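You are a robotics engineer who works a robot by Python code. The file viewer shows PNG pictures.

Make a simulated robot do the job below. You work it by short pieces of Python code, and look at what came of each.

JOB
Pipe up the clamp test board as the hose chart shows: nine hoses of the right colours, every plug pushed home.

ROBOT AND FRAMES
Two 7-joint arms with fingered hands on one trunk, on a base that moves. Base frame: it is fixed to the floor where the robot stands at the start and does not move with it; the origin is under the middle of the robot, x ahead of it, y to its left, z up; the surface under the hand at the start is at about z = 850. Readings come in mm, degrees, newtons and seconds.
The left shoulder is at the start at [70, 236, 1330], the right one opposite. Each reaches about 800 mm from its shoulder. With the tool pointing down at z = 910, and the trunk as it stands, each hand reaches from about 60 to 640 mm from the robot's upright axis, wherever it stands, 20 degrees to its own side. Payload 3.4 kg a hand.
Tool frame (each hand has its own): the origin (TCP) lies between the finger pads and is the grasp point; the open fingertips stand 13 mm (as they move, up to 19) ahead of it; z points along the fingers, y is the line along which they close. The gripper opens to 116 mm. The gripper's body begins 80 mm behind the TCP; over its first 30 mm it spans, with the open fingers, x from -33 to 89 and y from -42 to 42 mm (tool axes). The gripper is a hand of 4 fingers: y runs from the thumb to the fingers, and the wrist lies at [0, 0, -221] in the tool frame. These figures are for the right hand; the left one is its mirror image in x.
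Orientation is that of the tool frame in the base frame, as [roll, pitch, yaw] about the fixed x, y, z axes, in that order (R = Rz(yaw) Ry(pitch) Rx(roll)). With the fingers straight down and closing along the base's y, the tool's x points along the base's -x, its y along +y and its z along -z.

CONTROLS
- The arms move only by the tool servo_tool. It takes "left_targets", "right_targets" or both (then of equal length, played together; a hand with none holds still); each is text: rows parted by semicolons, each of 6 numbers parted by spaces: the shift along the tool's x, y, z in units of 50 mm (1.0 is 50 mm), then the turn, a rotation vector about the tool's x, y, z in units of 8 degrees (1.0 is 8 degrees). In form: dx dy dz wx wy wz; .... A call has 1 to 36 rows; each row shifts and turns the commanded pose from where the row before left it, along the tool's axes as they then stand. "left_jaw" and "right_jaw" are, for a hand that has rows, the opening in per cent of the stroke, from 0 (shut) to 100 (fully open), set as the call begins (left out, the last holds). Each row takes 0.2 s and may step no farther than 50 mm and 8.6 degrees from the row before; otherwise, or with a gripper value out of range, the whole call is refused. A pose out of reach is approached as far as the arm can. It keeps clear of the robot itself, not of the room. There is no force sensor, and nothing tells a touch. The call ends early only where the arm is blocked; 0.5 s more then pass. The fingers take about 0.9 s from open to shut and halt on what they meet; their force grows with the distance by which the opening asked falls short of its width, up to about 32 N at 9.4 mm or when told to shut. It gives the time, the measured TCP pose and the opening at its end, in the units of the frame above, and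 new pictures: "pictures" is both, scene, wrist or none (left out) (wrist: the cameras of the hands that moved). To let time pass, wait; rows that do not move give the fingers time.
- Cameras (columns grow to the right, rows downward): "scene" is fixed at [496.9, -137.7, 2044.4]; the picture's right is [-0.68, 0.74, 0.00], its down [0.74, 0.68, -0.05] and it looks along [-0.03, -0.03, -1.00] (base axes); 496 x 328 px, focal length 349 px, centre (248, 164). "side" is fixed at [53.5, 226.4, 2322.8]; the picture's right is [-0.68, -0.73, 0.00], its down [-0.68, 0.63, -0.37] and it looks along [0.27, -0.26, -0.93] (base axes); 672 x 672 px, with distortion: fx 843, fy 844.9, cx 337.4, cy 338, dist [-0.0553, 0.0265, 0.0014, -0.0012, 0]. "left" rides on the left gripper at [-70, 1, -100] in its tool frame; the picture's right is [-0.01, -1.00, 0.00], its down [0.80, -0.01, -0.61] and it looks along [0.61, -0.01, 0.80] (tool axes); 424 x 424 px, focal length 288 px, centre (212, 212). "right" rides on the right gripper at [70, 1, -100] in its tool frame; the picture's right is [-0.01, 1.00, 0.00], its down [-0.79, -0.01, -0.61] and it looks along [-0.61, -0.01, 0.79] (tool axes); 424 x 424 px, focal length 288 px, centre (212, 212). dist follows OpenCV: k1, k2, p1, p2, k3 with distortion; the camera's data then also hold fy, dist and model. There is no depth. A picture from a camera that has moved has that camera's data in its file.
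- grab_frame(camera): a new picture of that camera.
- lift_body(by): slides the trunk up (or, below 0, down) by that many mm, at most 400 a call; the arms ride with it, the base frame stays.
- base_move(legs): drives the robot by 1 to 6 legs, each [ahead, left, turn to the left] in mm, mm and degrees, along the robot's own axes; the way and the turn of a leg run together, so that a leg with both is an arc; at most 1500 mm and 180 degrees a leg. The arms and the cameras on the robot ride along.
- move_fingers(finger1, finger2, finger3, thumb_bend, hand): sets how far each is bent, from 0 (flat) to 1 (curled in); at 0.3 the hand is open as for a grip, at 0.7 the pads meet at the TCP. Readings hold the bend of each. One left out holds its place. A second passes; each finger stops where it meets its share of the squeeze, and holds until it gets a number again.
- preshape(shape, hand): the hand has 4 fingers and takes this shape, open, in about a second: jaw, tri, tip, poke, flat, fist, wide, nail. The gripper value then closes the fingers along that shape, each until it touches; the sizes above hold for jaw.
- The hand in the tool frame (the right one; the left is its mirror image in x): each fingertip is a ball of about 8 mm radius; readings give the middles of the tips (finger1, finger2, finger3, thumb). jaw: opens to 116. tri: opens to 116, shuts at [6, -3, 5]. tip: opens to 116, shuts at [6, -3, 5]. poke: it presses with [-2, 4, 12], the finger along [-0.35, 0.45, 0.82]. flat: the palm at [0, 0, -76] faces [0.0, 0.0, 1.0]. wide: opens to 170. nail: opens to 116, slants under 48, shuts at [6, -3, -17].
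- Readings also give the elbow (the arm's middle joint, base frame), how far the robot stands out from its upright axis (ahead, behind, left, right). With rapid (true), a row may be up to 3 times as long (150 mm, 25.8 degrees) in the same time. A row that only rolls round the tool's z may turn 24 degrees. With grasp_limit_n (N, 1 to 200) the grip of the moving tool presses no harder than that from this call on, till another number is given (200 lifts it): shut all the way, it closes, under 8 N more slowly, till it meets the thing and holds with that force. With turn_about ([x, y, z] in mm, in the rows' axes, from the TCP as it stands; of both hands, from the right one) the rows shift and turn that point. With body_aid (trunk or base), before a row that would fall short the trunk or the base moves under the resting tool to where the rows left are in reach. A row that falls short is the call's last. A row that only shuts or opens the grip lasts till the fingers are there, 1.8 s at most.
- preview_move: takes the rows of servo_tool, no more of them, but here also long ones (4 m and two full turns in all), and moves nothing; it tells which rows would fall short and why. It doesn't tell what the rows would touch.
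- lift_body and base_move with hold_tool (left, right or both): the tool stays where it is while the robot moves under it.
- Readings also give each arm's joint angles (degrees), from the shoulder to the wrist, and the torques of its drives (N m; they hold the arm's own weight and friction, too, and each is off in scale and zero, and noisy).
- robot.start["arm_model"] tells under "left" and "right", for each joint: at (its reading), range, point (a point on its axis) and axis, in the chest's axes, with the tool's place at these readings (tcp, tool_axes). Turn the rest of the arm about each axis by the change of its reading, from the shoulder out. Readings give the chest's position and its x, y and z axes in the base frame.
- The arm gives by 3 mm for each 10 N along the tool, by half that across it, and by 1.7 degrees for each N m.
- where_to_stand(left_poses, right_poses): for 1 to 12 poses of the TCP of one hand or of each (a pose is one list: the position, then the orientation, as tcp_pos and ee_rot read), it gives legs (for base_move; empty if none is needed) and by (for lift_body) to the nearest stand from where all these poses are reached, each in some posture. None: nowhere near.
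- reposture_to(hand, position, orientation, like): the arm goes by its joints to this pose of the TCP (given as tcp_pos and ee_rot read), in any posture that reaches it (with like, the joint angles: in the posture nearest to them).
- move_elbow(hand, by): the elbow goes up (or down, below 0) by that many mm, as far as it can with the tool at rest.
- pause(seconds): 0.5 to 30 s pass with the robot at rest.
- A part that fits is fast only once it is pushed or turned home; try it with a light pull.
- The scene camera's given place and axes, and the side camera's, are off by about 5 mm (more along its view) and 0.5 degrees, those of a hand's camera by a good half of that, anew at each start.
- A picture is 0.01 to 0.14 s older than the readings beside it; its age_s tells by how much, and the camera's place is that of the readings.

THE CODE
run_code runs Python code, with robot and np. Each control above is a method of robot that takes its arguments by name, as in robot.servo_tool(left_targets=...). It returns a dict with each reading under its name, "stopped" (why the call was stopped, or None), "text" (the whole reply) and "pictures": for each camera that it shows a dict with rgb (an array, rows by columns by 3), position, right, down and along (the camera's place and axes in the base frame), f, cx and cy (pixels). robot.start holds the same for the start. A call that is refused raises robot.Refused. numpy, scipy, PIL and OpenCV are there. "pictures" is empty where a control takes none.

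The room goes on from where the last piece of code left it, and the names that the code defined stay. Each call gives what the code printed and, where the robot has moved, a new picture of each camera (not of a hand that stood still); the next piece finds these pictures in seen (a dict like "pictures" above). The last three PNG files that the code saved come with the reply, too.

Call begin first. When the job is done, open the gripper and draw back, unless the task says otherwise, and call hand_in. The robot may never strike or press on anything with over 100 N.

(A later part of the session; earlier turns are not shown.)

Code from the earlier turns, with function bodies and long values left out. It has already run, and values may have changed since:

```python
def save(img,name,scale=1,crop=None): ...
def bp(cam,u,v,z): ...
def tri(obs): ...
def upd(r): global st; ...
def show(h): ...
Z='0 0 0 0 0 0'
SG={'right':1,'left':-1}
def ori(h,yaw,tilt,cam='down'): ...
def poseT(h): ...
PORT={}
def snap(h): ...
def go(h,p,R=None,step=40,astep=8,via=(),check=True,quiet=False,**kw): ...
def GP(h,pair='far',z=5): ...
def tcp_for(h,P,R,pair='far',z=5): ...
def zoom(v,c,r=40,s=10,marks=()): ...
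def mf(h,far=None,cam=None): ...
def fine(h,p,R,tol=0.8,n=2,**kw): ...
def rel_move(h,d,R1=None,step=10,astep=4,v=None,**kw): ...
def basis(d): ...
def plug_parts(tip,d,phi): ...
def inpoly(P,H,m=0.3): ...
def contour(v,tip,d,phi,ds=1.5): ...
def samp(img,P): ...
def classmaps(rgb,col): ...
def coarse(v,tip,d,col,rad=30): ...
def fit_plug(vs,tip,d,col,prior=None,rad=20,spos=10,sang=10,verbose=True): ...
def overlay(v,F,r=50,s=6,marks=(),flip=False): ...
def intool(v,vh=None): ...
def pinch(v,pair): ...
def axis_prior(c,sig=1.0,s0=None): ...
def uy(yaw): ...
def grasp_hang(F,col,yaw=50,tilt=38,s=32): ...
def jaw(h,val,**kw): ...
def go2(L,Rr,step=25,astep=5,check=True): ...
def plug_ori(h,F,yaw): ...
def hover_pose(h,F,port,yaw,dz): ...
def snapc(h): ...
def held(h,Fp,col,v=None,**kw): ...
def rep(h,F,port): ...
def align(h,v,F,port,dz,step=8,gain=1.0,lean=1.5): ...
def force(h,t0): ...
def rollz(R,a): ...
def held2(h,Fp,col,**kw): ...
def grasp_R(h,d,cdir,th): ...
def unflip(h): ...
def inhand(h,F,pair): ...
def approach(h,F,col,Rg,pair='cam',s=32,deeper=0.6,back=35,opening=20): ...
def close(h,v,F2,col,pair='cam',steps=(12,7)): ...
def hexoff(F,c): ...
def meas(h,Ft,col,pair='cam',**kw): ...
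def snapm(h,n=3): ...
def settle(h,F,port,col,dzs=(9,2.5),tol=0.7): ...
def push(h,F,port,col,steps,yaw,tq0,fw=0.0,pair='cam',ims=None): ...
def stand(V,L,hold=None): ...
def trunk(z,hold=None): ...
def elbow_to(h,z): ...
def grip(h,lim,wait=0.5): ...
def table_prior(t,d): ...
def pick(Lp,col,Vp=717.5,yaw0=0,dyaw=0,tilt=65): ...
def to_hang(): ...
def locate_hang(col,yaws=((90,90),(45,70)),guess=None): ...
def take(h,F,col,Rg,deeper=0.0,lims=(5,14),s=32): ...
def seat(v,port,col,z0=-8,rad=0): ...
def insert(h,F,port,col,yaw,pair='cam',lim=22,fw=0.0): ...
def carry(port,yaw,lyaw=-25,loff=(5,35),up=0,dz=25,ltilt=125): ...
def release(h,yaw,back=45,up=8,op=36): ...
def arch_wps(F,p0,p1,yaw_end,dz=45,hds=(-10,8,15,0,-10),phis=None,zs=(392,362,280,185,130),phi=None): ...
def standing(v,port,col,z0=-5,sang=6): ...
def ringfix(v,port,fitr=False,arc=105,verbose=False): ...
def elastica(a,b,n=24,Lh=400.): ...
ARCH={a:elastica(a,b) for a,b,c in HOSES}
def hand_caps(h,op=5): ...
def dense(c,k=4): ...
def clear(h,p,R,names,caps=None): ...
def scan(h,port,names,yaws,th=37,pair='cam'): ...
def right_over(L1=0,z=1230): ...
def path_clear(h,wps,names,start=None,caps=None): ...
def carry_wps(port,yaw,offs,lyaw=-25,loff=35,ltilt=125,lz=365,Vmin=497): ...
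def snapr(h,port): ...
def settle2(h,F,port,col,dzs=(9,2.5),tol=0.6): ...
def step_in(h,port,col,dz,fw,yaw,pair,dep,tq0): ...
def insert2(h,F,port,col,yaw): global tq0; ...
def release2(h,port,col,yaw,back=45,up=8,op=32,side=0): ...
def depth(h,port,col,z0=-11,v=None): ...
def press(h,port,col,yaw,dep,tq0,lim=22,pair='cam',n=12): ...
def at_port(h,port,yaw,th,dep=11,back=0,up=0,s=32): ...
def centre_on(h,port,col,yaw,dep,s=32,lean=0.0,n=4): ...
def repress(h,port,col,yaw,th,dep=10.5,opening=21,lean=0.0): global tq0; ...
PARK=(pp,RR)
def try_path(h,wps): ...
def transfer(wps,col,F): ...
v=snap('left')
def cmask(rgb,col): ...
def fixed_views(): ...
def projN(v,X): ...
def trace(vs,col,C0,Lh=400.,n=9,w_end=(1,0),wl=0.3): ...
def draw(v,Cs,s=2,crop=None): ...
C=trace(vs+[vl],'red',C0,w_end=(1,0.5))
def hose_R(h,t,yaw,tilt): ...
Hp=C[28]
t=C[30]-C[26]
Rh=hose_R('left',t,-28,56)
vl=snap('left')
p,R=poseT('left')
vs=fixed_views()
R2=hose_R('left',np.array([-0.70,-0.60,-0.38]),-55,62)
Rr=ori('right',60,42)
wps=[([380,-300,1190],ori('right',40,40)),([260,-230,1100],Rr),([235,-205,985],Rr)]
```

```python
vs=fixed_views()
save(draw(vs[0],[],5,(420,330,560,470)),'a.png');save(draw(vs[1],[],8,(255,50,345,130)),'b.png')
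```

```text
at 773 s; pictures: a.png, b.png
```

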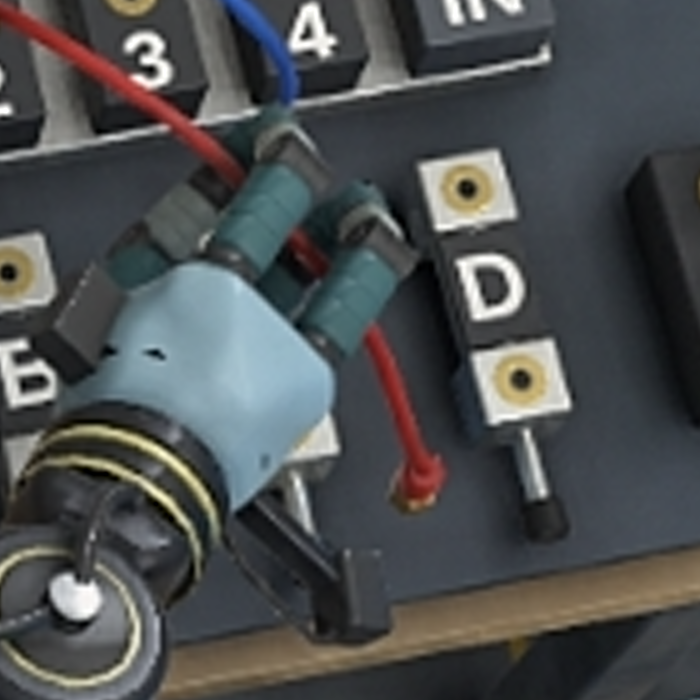

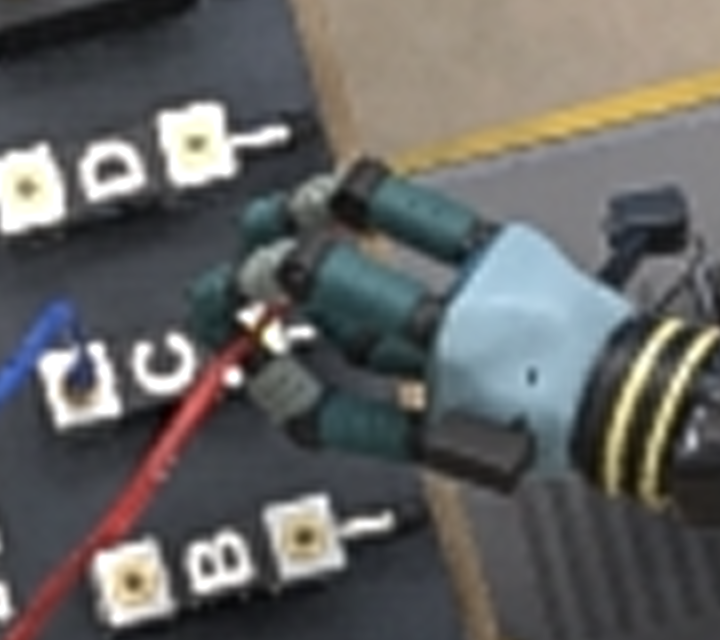

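```python
for z in (960,985,1000): print(bp(vs[0],505.6,423,z))
J=bp(vs[0],505.6,423,985)
Rr=ori('right',72,48)
wps=[([350,-430,1120],ori('right',25,42)),([255,-360,1010],ori('right',50,45)),(tcp_for('right',J+[0,0,-10]-85*uy(72),Rr,'cam'),Rr)]
print(path_clear('right',wps,['V1R','AIR'],caps=hand_caps('right',22)));try_path('right',wps)
go('right',*wps[-1],via=wps[:-1],step=25,right_jaw=36,grasp_limit_n=200);show('right');upd(robot.pause(seconds=1))
v1=snap('right');save(v1['rgb'],'a.png',2)
```

```text
[ 258.8 -121.   960. ]
[ 252.6 -114.7  985. ]
[ 248.9 -111.  1000. ]
[(147, 6, 1068, 'AIR', 1.0), (106, 6, 1030, 'AIR', 0.69), (66, 10, 1014, 'AIR', 0.59)]
   qmin [ -50.   33.  -14.  125.   54.  -72. -152.] qmax [-22.  48.  28. 137.  76. -48. -82.] err 0.0 elbow L -476 z 1202..1255 end [ -33.   33.  -14.  125.   59.  -53. -150.]
    every row is in reach
right T [ 228.6 -189.1  993. ] x [-0.2, -0.63, -0.75] z [0.23, 0.71, -0.67] w 41.3 q [-34.0, 31.8, -12.9, 125.4, 58.7, -52.7, -151.6] elb [ -93.8 -475.  1204.5]
at 780 s; pictures: scene, right, side, a.png
```

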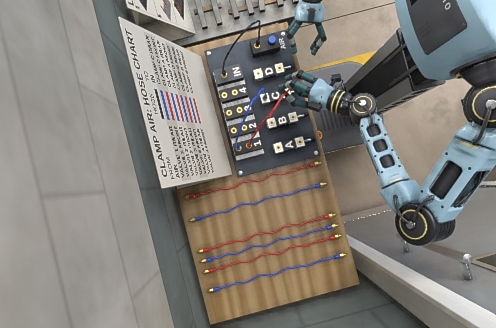

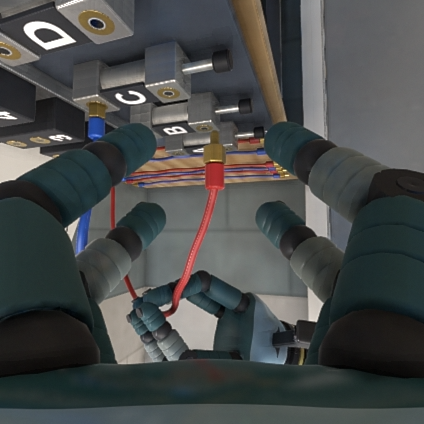

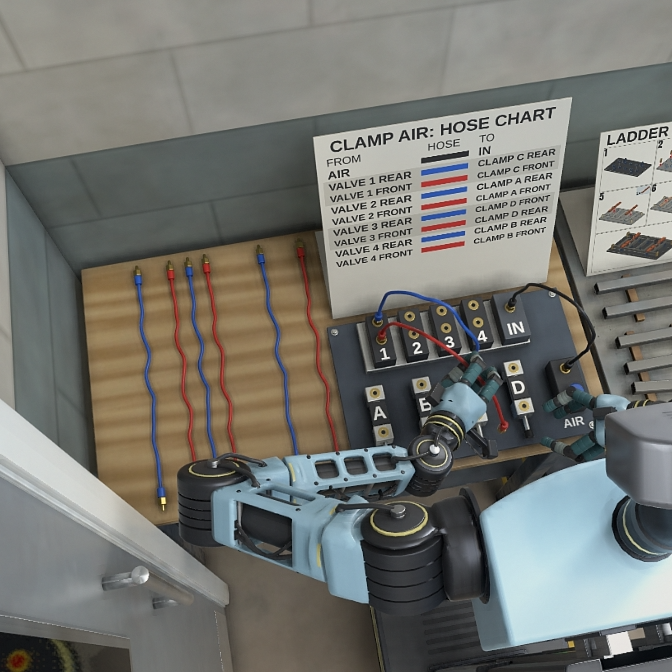

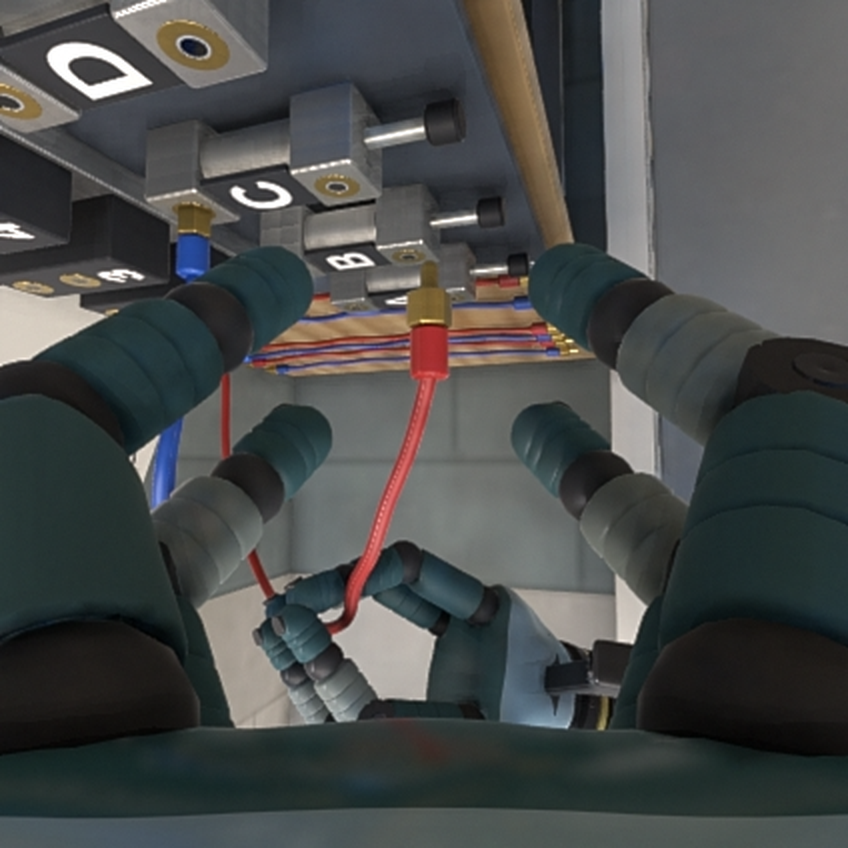

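```python
Jt,er=tri([(vs[0],505.6,423),(v1,215,189)]);print(Jt,er)
F=fit_plug([v1],Jt-[0,0,40],[0,0,-1],'red',rad=10,spos=2,sang=3);print(F)
save(overlay(v1,F,50,5,flip=True),'a.png')
for yaw,th in ((72,45),(72,50),(85,50)):
    Rg=grasp_R('right',F['d'],-uy(yaw),th);pg=tcp_for('right',F['tip']-32*F['d'],Rg,'cam',4.5);print(yaw,th,pg);try_path('right',[(pg,Rg)])
```

```text
[ 252.1 -115.2  981.2] [1.4, 1.4]
{'tip': array([ 251.7, -112.8,  938.9]), 'd': array([ 0.,  0., -1.]), 'phi': np.float64(0.3971552646531492), 'sc': [1.13]}
72 45 [ 254.7 -103.8  987.7]
   qmin [ -31.   19.  -26.  119.   40.  -59. -149.] qmax [ -21.   30.  -16.  124.   55.  -54. -140.] err 0.0 elbow L -410 z 1160..1193 end [ -21.   19.  -26.  119.   40.  -59. -140.]
    every row is in reach
72 50 [ 254.2 -105.3  988.5]
   qmin [ -31.   20.  -25.  118.   48.  -54. -150.] qmax [ -23.   30.  -15.  124.   57.  -53. -146.] err 0.0 elbow L -417 z 1164..1194 end [ -23.   20.  -25.  118.   48.  -54. -146.]
    every row is in reach
85 50 [ 252.3 -104.9  988.5]
   qmin [ -30.   24.  -27.  113.   58.  -61. -155.] qmax [ -14.   31.  -16.  123.   59.  -55. -152.] err 0.0 elbow L -432 z 1160..1193 end [ -14.   24.  -27.  113.   59.  -61. -155.]
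    every row is in reach
at 780 s; pictures: scene, side, a.png
```

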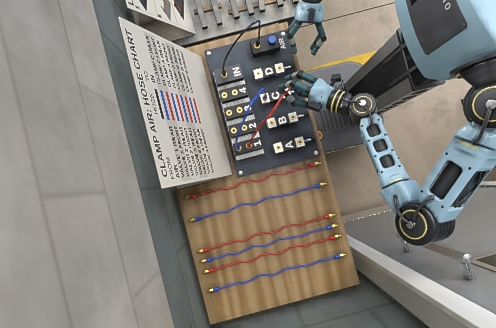

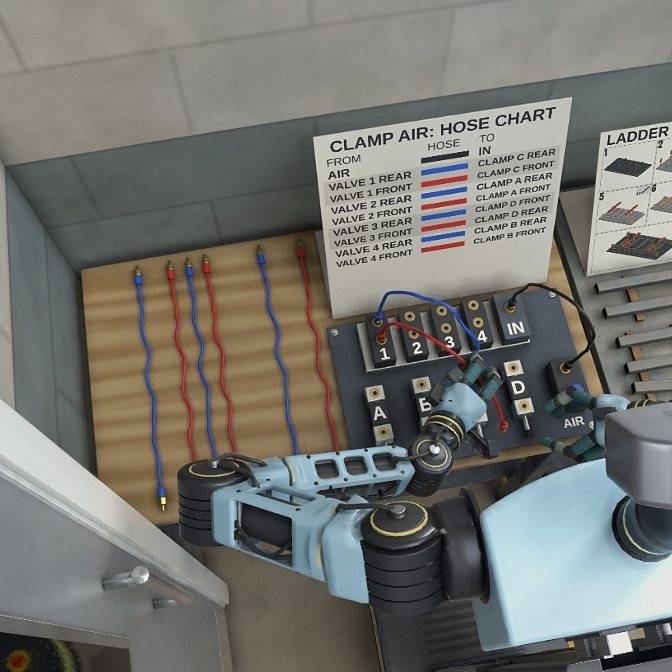

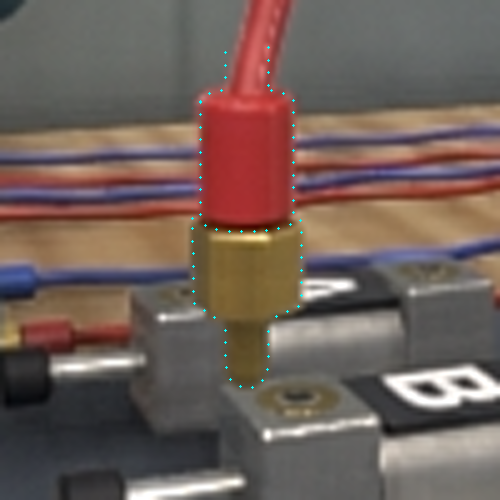

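```python
def take(h,F,col,Rg,deeper=0.0,lims=(5,14),s=32,opening=20,back=35):
    v,F2=approach(h,F,col,Rg,deeper=deeper,s=s,opening=opening,back=back)
    w,Ft=meas(h,dict(tip=v['R'].T@(F2['tip']-v['p']),d=v['R'].T@F2['d']),col,sang=1.5);ims=[overlay(intool(w),Ft,55,4,flip=True)]
    for lim in lims:
        grip(h,lim);w,Ft=meas(h,Ft,col,sang=2);ims.append(overlay(intool(w),Ft,55,4,flip=True))
        if abs(Ft['beyond'])>4.5: break
    return Ft,ims
FR,ims=take('right',F,'red',grasp_R('right',F['d'],-uy(62),45),opening=25)
save(np.hstack(ims),'a.png');show('right')
```

```text
offset along -0.7 toward cam -0.2 y -0.2 [1.11]
  in hand: s 31.6  beyond pads 0.2  y -0.6  th 43.7  side lean -0.6  width 29.4 sc [1.1]
     hex 28
  grip 5 [0.66, 0.71, 0.71, 0.68] [[18.4, 14.1, 4.8], [-18.5, 6.2, 4.8], [-19.5, -5.5, 5.9], [19.0, -10.9, 5.6]]
  in hand: s 30.9  beyond pads 0.6  y -0.1  th 41.7  side lean -2.1  width 1.4 sc [0.98]
     hex 25
  grip 14 [0.66, 0.71, 0.71, 0.68] [[19.0, 13.1, 4.5], [-18.5, 4.8, 5.4], [-18.8, -4.8, 4.8], [18.1, -9.7, 4.1]]
  in hand: s 31.4  beyond pads 1.0  y -0.1  th 41.5  side lean -2.1  width 1.2 sc [0.92]
     hex 29
right T [ 256.3 -105.   985.5] x [-0.33, -0.61, -0.72] z [0.33, 0.64, -0.69] w 1.2 q [-28.4, 12.8, -24.4, 121.7, 29.6, -55.0, -134.7] elb [ -90.7 -381.3 1167.6]
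at 786 s; pictures: scene, right, side, a.png
```

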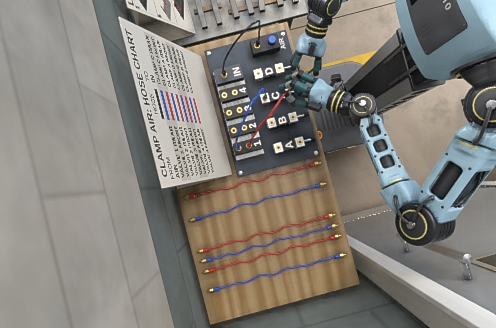

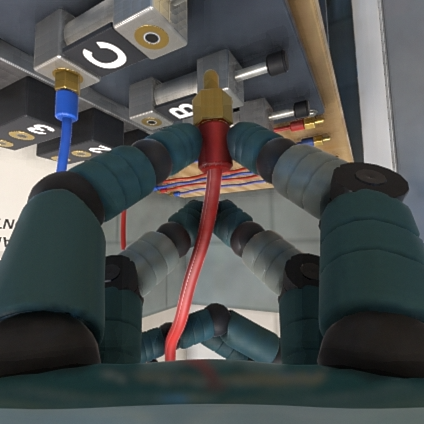

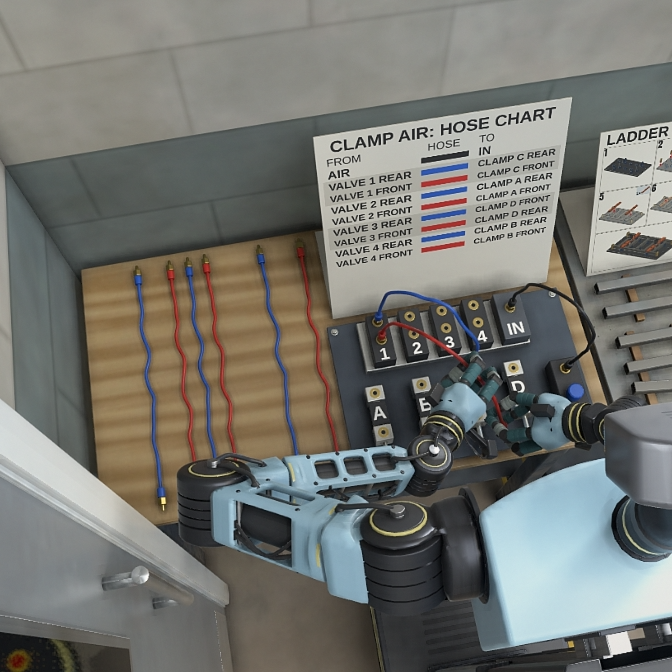

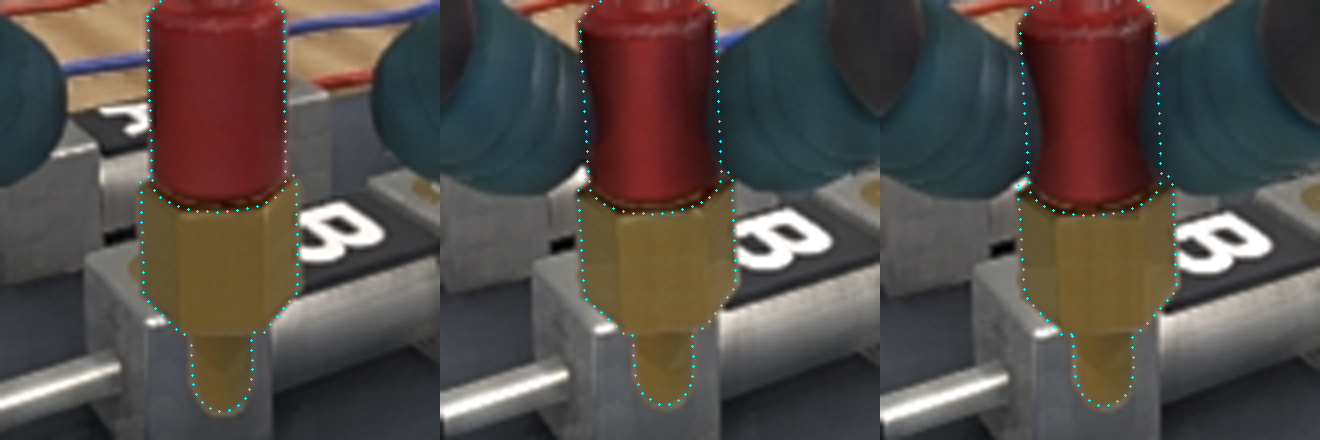

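```python
jaw('left',45,grasp_limit_n=200)
p,R=poseT('left');elbow_to('left',1215);show('left')
wps=[(p-55*R[:,2],None),([290,40,1130],ori('left',-10,55))];try_path('left',wps)
go('left',*wps[-1],via=wps[:-1],step=15,astep=5);show('left')
w,FR=meas('right',FR,'red')
go('right',*hover_pose('right',FR,'CF',45,22),step=10,astep=4);show('right')
v,FR=held('right',FR,'red');rep('right',FR,'CF');inhand('right',FR,'cam');save(v['rgb'],'a.png',2)
```

```text
jaw 45 51.9 [0.52, 0.52, 0.52, 0.52] [[-19.2, 34.7, 5.0], [18.8, 34.0, 4.2], [19.5, -34.4, 4.9], [-18.9, -34.1, 5.2]]
left T [ 323.7  -73.2 1076.2] x [0.7, 0.6, 0.38] z [0.71, -0.59, -0.38] w 52.1 q [1.1, 49.6, -60.2, 128.6, -32.0, -31.4, 38.2] elb [  39.9  327.5 1218.4]
   qmin [ -8.  53. -67. 132. -39. -75. -13.] qmax [  6.  66. -55. 144. -24. -31.  45.] err 70.2 elbow L 377 z 1230..1282 end [  6.  65. -67. 144. -26. -75. -13.]
    left hand would fall short: row 5, 6, 7, 8, 9, 10 (row 5: joint 4 at its end (1 is at the shoulder); short by 11.0 mm and 7.0 degrees; the last pose is in reach with the trunk moved by -400.0 mm; with
Traceback (most recent call last):
  File "code131", line 4, in <module>
    go('left',*wps[-1],via=wps[:-1],step=15,astep=5);show('left')
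    ~~^^^^^^^^^^^^^^^^^^^^^^^^^^^^^^^^^^^^^^^^^^^^^^
  File "code20", line 7, in go
    if worst>350: raise RuntimeError('elbow near door %.0f'%worst)
                  ^^^^^^^^^^^^^^^^^^^^^^^^^^^^^^^^^^^^^^^^^^^^^^^^
RuntimeError: elbow near door 377
at 790 s; pictures: scene, left, side
```

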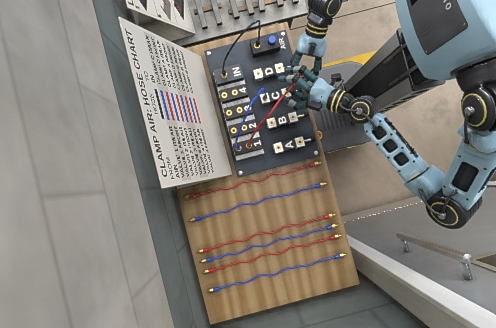

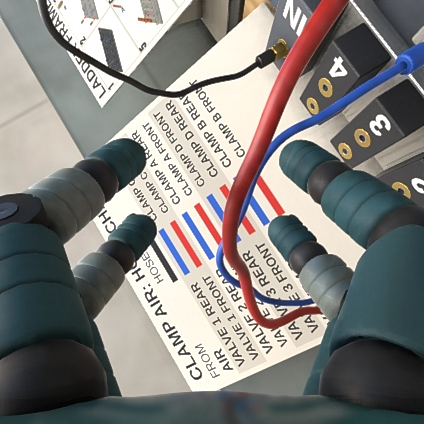

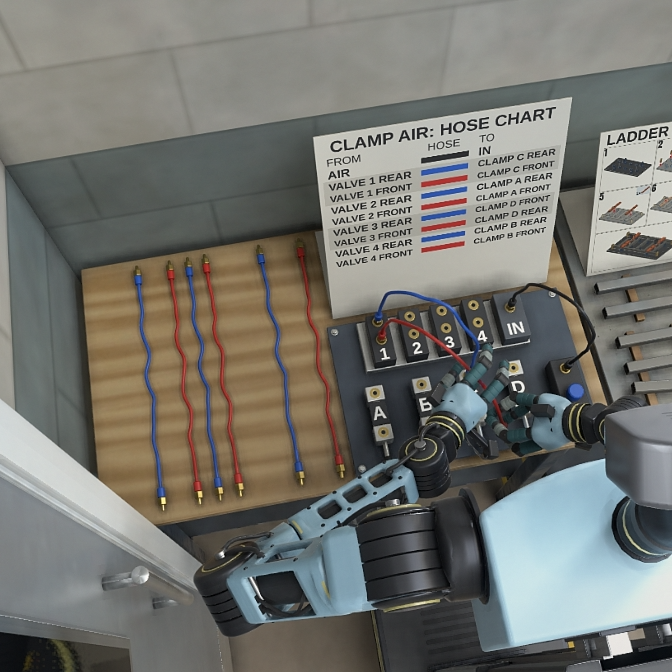

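```python
elbow_to('left',1165);show('left')
p,R=poseT('left')
for w2 in (([330,60,1090],ori('left',-20,60)),([350,90,1090],ori('left',-10,60)),([300,20,1060],ori('left',-25,55))):
    wps=[(p-50*R[:,2],None),w2];try_path('left',wps);print(path_clear('left',wps,['V1R','V1F'],caps=hand_caps('left',34)))
```

```text
left T [ 323.4  -73.9 1077.7] x [0.7, 0.6, 0.38] z [0.71, -0.59, -0.38] w 52.1 q [-27.6, 26.1, -29.5, 128.7, 8.2, -24.3, -26.1] elb [ -74.1  244.5 1177.2]
   qmin [-38.  28. -28. 132. -15. -36. -45.] qmax [-30.  47. -18. 141.   8. -22. -25.] err 0.0 elbow L 330 z 1187..1240 end [-36.  47. -18. 140. -15. -36. -45.]
    every row is in reach
[(8, 9, 1060, 'V1F', 0.25), (48, 9, 1066, 'V1F', 0.09)]
   qmin [-38.  28. -28. 132. -19. -42. -43.] qmax [-30.  40. -16. 141.   8. -22. -25.] err 0.0 elbow L 308 z 1187..1222 end [-35.  40. -16. 139. -19. -42. -43.]
    every row is in reach
[(8, 9, 1060, 'V1F', 0.25), (48, 9, 1066, 'V1F', 0.07)]
   qmin [-38.  28. -29. 132. -16. -40. -49.] qmax [-30.  45. -24. 139.   8. -22. -25.] err 0.0 elbow L 321 z 1187..1228 end [-32.  45. -29. 139. -16. -40. -49.]
    every row is in reach
[(8, 9, 1060, 'V1F', 0.25), (46, 6, 1060, 'V1F', 0.86)]
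at 791 s; pictures: scene, side
```

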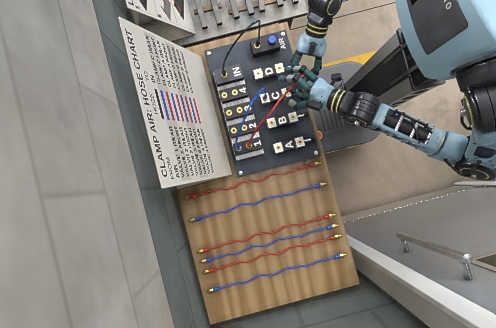

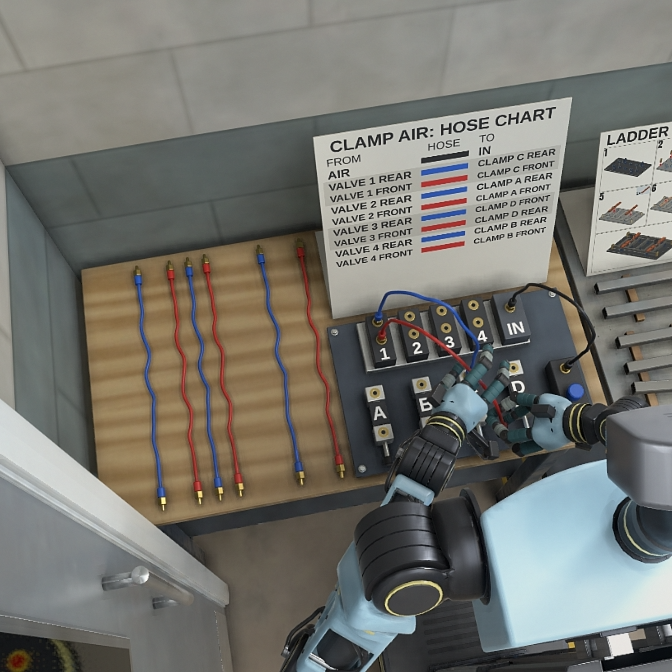

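```python
go('left',[350,90,1090],ori('left',-10,60),via=[(p-50*R[:,2],None)],step=15,astep=5);show('left')
w,FR=meas('right',FR,'red')
go('right',*hover_pose('right',FR,'CF',45,22),step=10,astep=4);show('right')
v,FR=held('right',FR,'red');rep('right',FR,'CF');s_,o=inhand('right',FR,'cam')
assert FR['sc'][0]>0.7 and abs(o)<4
def settle2(h,F,port,col,dzs=(9,2.5),tol=0.6,lean=1.5):
    v,F=held(h,F,col)
    for dz in dzs:
        for i in range(4):
            align(h,v,F,port,dz,gain=0.9,lean=lean);v=snapr(h,port);v,F=held(h,F,col,v=v);print('  ring',v['ring'],F['sc'],end='');rep(h,F,port)
            assert F['sc'][0]>0.5,'plug lost'
            if np.linalg.norm((F['wt']-PORT[port])[:2])<(tol if dz==dzs[-1] else 1.8): break
    return v,F
dep,ims=insert2('right',FR,'CF','red',45)
save(np.hstack(ims),'a.png')
```

```text
left T [ 348.1   91.7 1088.5] x [0.49, -0.08, 0.87] z [0.85, -0.15, -0.5] w 52.1 q [-36.2, 39.6, -15.5, 138.9, -19.7, -40.4, -42.6] elb [ -82.9  304.2 1225.5]
  in hand: s 31.3  beyond pads 1.0  y -0.0  th 41.3  side lean -2.0  width 1.2 sc [0.92]
     hex 28
right T [308.5 -87.  964.8] x [-0.55, -0.52, -0.65] z [0.45, 0.48, -0.76] w 1.2 q [-25.1, -4.0, -24.2, 112.2, 7.7, -54.4, -120.6] elb [ -74.  -303.6 1157.5]
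  tip-port [ 0.7 -1.9 23.6] lean [-2.5 -2.2] tool [39.1  0.3 28.1] th 44.2 w 1.2
  in hand: s 31.4  beyond pads 1.8  y 0.3  th 44.2  side lean -1.5  width 1.2 sc [0.93]
  ring [0.6 0.7] [0.81]  tip-port [-0.6 -0.5  9.5] lean [-1.5 -1.6] tool [39.4  0.2 27.1] th 47.0 w 1.2
  ring [-1.3 -0.7] [0.77]  tip-port [ 0.1 -0.4  1.4] lean [-0.4 -0.4] tool [39.8  0.3 26.6] th 47.5 w 1.2
  in hand: s 30.7  beyond pads 2.1  y 0.3  th 47.5  side lean -1.5  width 1.2 sc [0.77]
  depth 1.4 F [-0.2 -0.4  0.1] gap 23.2   in hand: s 30.7  beyond pads 2.2  y 0.8  th 47.3  side lean -0.4  width 1.2 sc []
  depth 3.3 F [ 0.4 -0.6  2.5] gap 23.2   in hand: s 30.5  beyond pads 3.1  y 0.8  th 47.1  side lean -1.0  width 1.2 sc []
  depth 5.0 F [-0.  -0.7  3.8] gap 21.8   in hand: s 30.7  beyond pads 3.8  y 0.6  th 46.6  side lean -1.5  width 1.8 sc []
  depth 6.2 F [ 0.5 -0.9  5.1] gap 21.8   in hand: s 30.1  beyond pads 2.8  y 0.5  th 47.2  side lean -1.7  width 1.7 sc []
  depth 6.5 F [5.3 1.5 3. ] gap 21.8   in hand: s 29.9  beyond pads 2.8  y 0.2  th 47.2  side lean -2.2  width 1.7 sc []
  depth 7.6 F [3.4 1.3 7.5] gap 21.8   in hand: s 29.5  beyond pads 3.3  y 0.4  th 47.2  side lean -2.3  width 2.1 sc []
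  depth 11.1 F [ 1.9 -0.2  6.2] gap 21.8   in hand: s 29.8  beyond pads 3.6  y 0.3  th 46.9  side lean -2.4  width 2.1 sc []
  depth 11.1 F [4.4 1.  8. ] gap 21.8   in hand: s 29.4  beyond pads 3.7  y 0.5  th 47.2  side lean -2.3  width 2.1 sc []
  depth 11.4 F [ 5.2  1.4 11.3] gap 21.1   in hand: s 27.4  beyond pads 4.0  y 0.8  th 47.9  side lean -1.8  width 2.1 sc []
  depth 11.0 F [ 6.4  1.  12.7] gap 21.1   in hand: s 27.0  beyond pads 5.1  y 0.9  th 47.3  side lean -1.7  width 2.0 sc []
  depth 11.3 F [ 8.5  1.6 15.4] gap 20.7   in hand: s 27.0  beyond pads 3.4  y 0.6  th 47.5  side lean -1.7  width 2.4 sc []
  depth 11.4 F [14.   4.4 16.8] gap 20.7   in hand: s 26.7  beyond pads 3.4  y 0.7  th 47.5  side lean -1.3  width 2.3 sc []
at 809 s; pictures: scene, right, left, side, a.png
```

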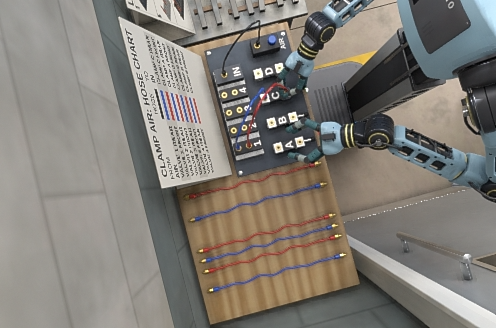

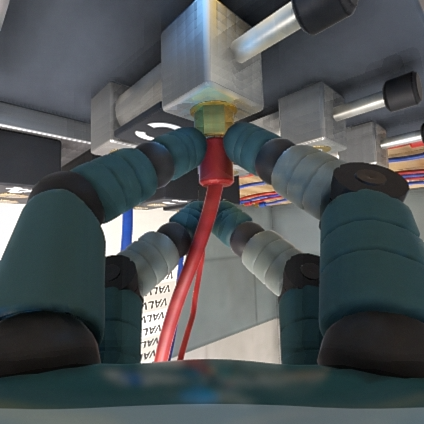

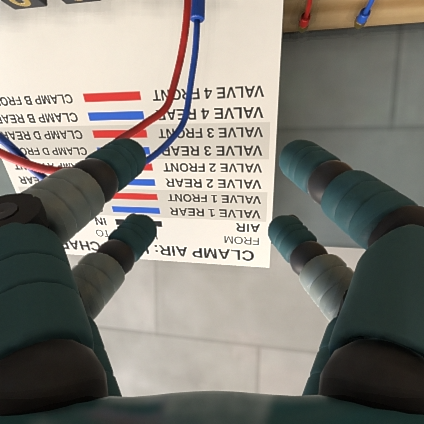

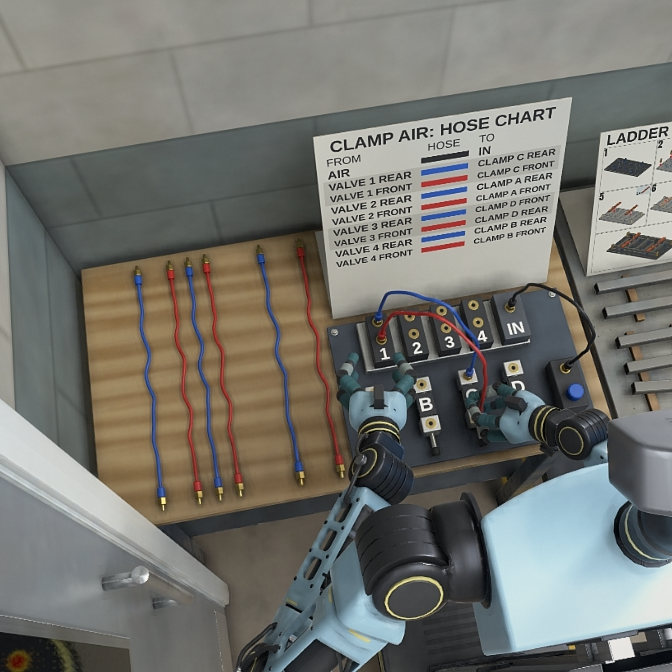

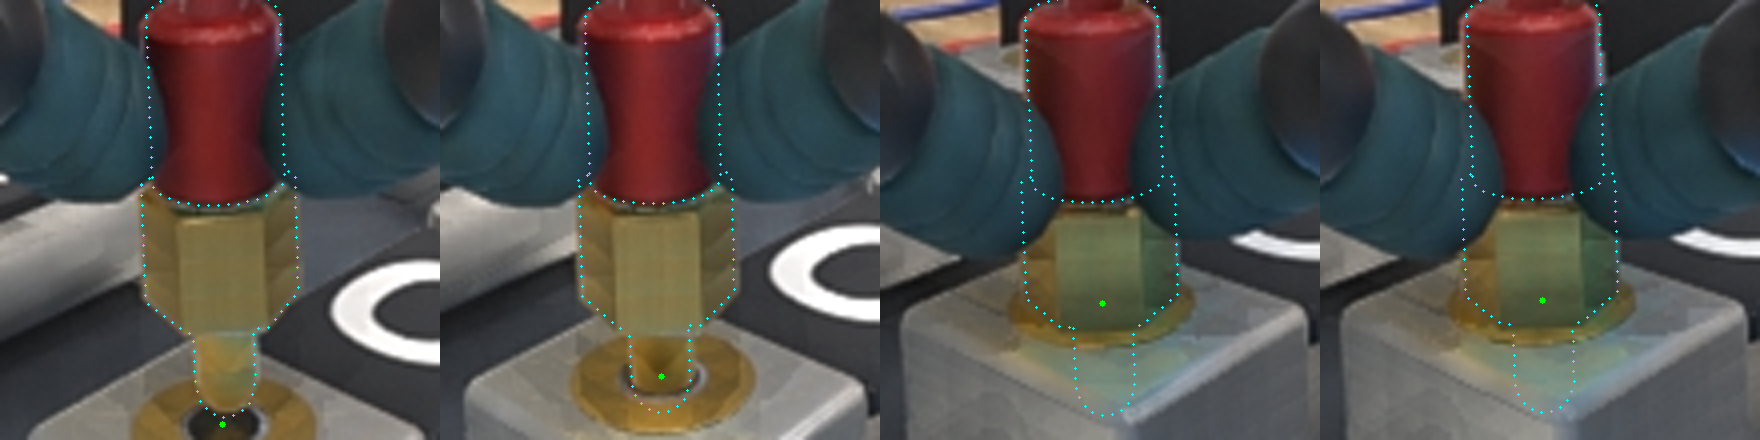

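```python
def release2(h,port,col,yaw,back=45,up=8,op=32,side=0,unload=7):
    rel_move(h,[0,0,unload],step=3)
    upd(robot.servo_tool(**{h+'_targets':Z,h+'_jaw':22},grasp_limit_n=200))
    d,w,Fs=depth(h,port,col);print('  released, depth %.1f'%d);im=overlay(w,Fs,55,4,flip=True)
    if op>22: upd(robot.servo_tool(**{h+'_targets':Z,h+'_jaw':op}))
    p,R=poseT(h);go(h,p-back*uy(yaw)+side*uy(yaw+90)+[0,0,up],None,step=12)
    return im
im=release2('right','CF','red',45,back=55,up=15,unload=9)
ims=[im]
for pt,c in (('CF','red'),('CR','blue')):
    d,w,Fs=depth('right',pt,c);print(pt,d);ims.append(overlay(w,Fs,44,5,flip=True))
save(np.hstack(ims),'a.png');show('right')
```

```text
released, depth 11.3
  (no ring)
CF 11.448688397548267
  (no ring)
CR 11.485206479787507
right T [ 266.  -125.2  935.3] x [-0.5, -0.46, -0.73] z [0.51, 0.53, -0.68] w 36.0 q [-33.4, 9.0, -22.5, 112.8, 22.4, -37.0, -125.9] elb [-112.5 -367.5 1175.4]
at 813 s; pictures: scene, right, left, side, a.png
```

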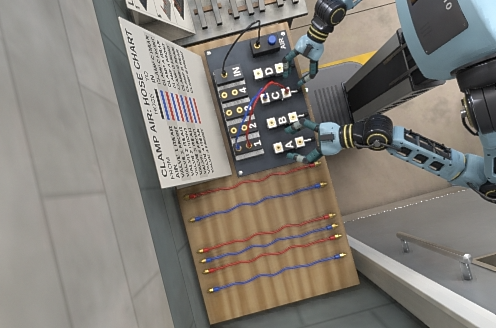

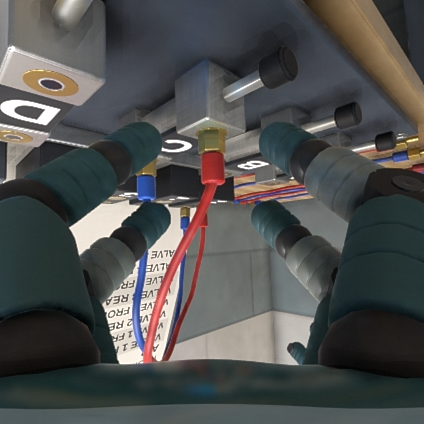

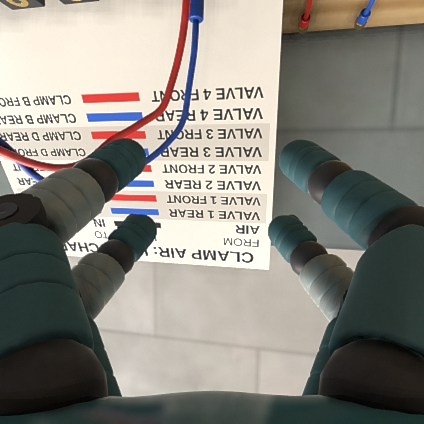

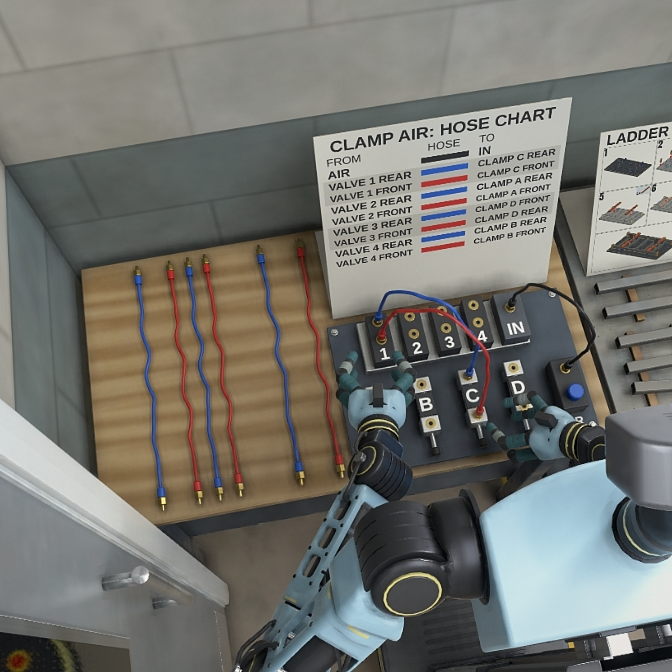

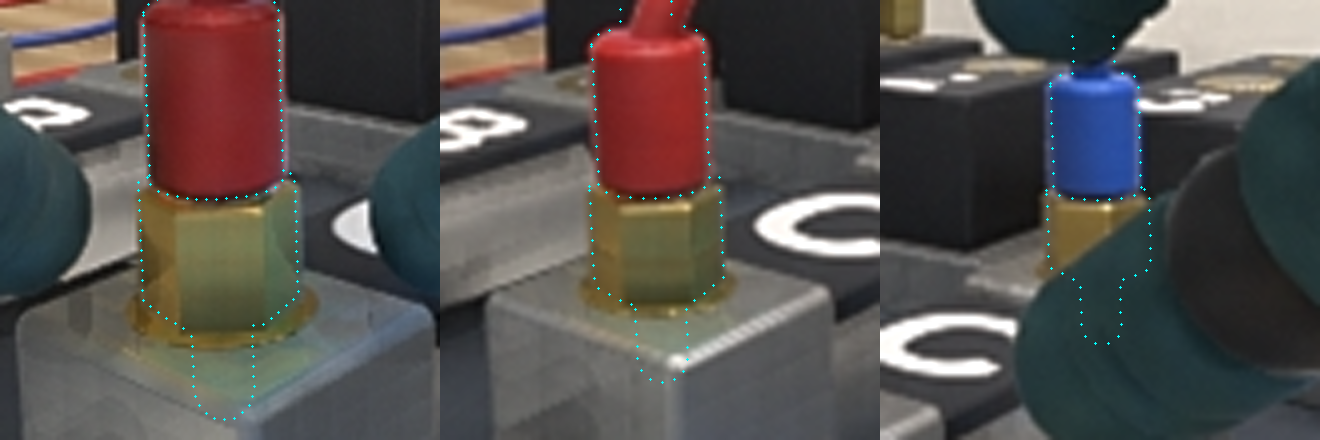

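```python
wps=[([250,-200,990],ori('right',45,45)),([255,-360,1030],ori('right',35,45)),([350,-430,1130],ori('right',20,42)),PARK]
print(path_clear('right',wps,['V1R','V1F','AIR'],caps=hand_caps('right',22)))
go('right',*wps[-1],via=wps[:-1],step=30);show('right')
vs=fixed_views()+[snap('left')]
def retrace(n,col,vs):
    C=trace(vs,col,ARCH[n],w_end=(1,1));ARCH[n]=C;return C
Cs=[retrace('V1R','blue',vs),retrace('V1F','red',vs)]
for c in Cs: print(c[::5].round().tolist())
save(draw(vs[0],Cs,4,(350,260,600,460)),'a.png');save(draw(vs[1],Cs,6,(215,40,320,170)),'b.png');save(draw(vs[2],Cs,2),'c.png')
```

```text
[(31, 6, 950, 'V1F', 0.11), (62, 10, 1014, 'AIR', 0.19), (105, 6, 1030, 'AIR', 0.13), (154, 7, 1074, 'AIR', 0.1)]
right T [ 397.4 -439.6 1220.2] x [-0.7, -0.13, -0.71] z [0.7, 0.12, -0.71] w 36.4 q [-22.3, 52.8, 28.0, 137.4, 54.6, -71.3, -75.6] elb [ -21.4 -562.3 1262.2]
[[497.0, 50.0, 941.0], [496.0, 45.0, 989.0], [493.0, 32.0, 1037.0], [471.0, 5.0, 1071.0], [440.0, -36.0, 1089.0], [415.0, -66.0, 1066.0], [387.0, -89.0, 1023.0], [383.0, -96.0, 974.0], [372.0, -91.0, 925.0]]
[[461.0, 50.0, 941.0], [464.0, 42.0, 991.0], [458.0, 19.0, 1032.0], [439.0, -22.0, 1060.0], [405.0, -60.0, 1070.0], [368.0, -93.0, 1048.0], [350.0, -107.0, 1006.0], [326.0, -104.0, 963.0], [299.0, -92.0, 925.0]]
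at 819 s; pictures: scene, right, side, a.png, b.png, c.png
```

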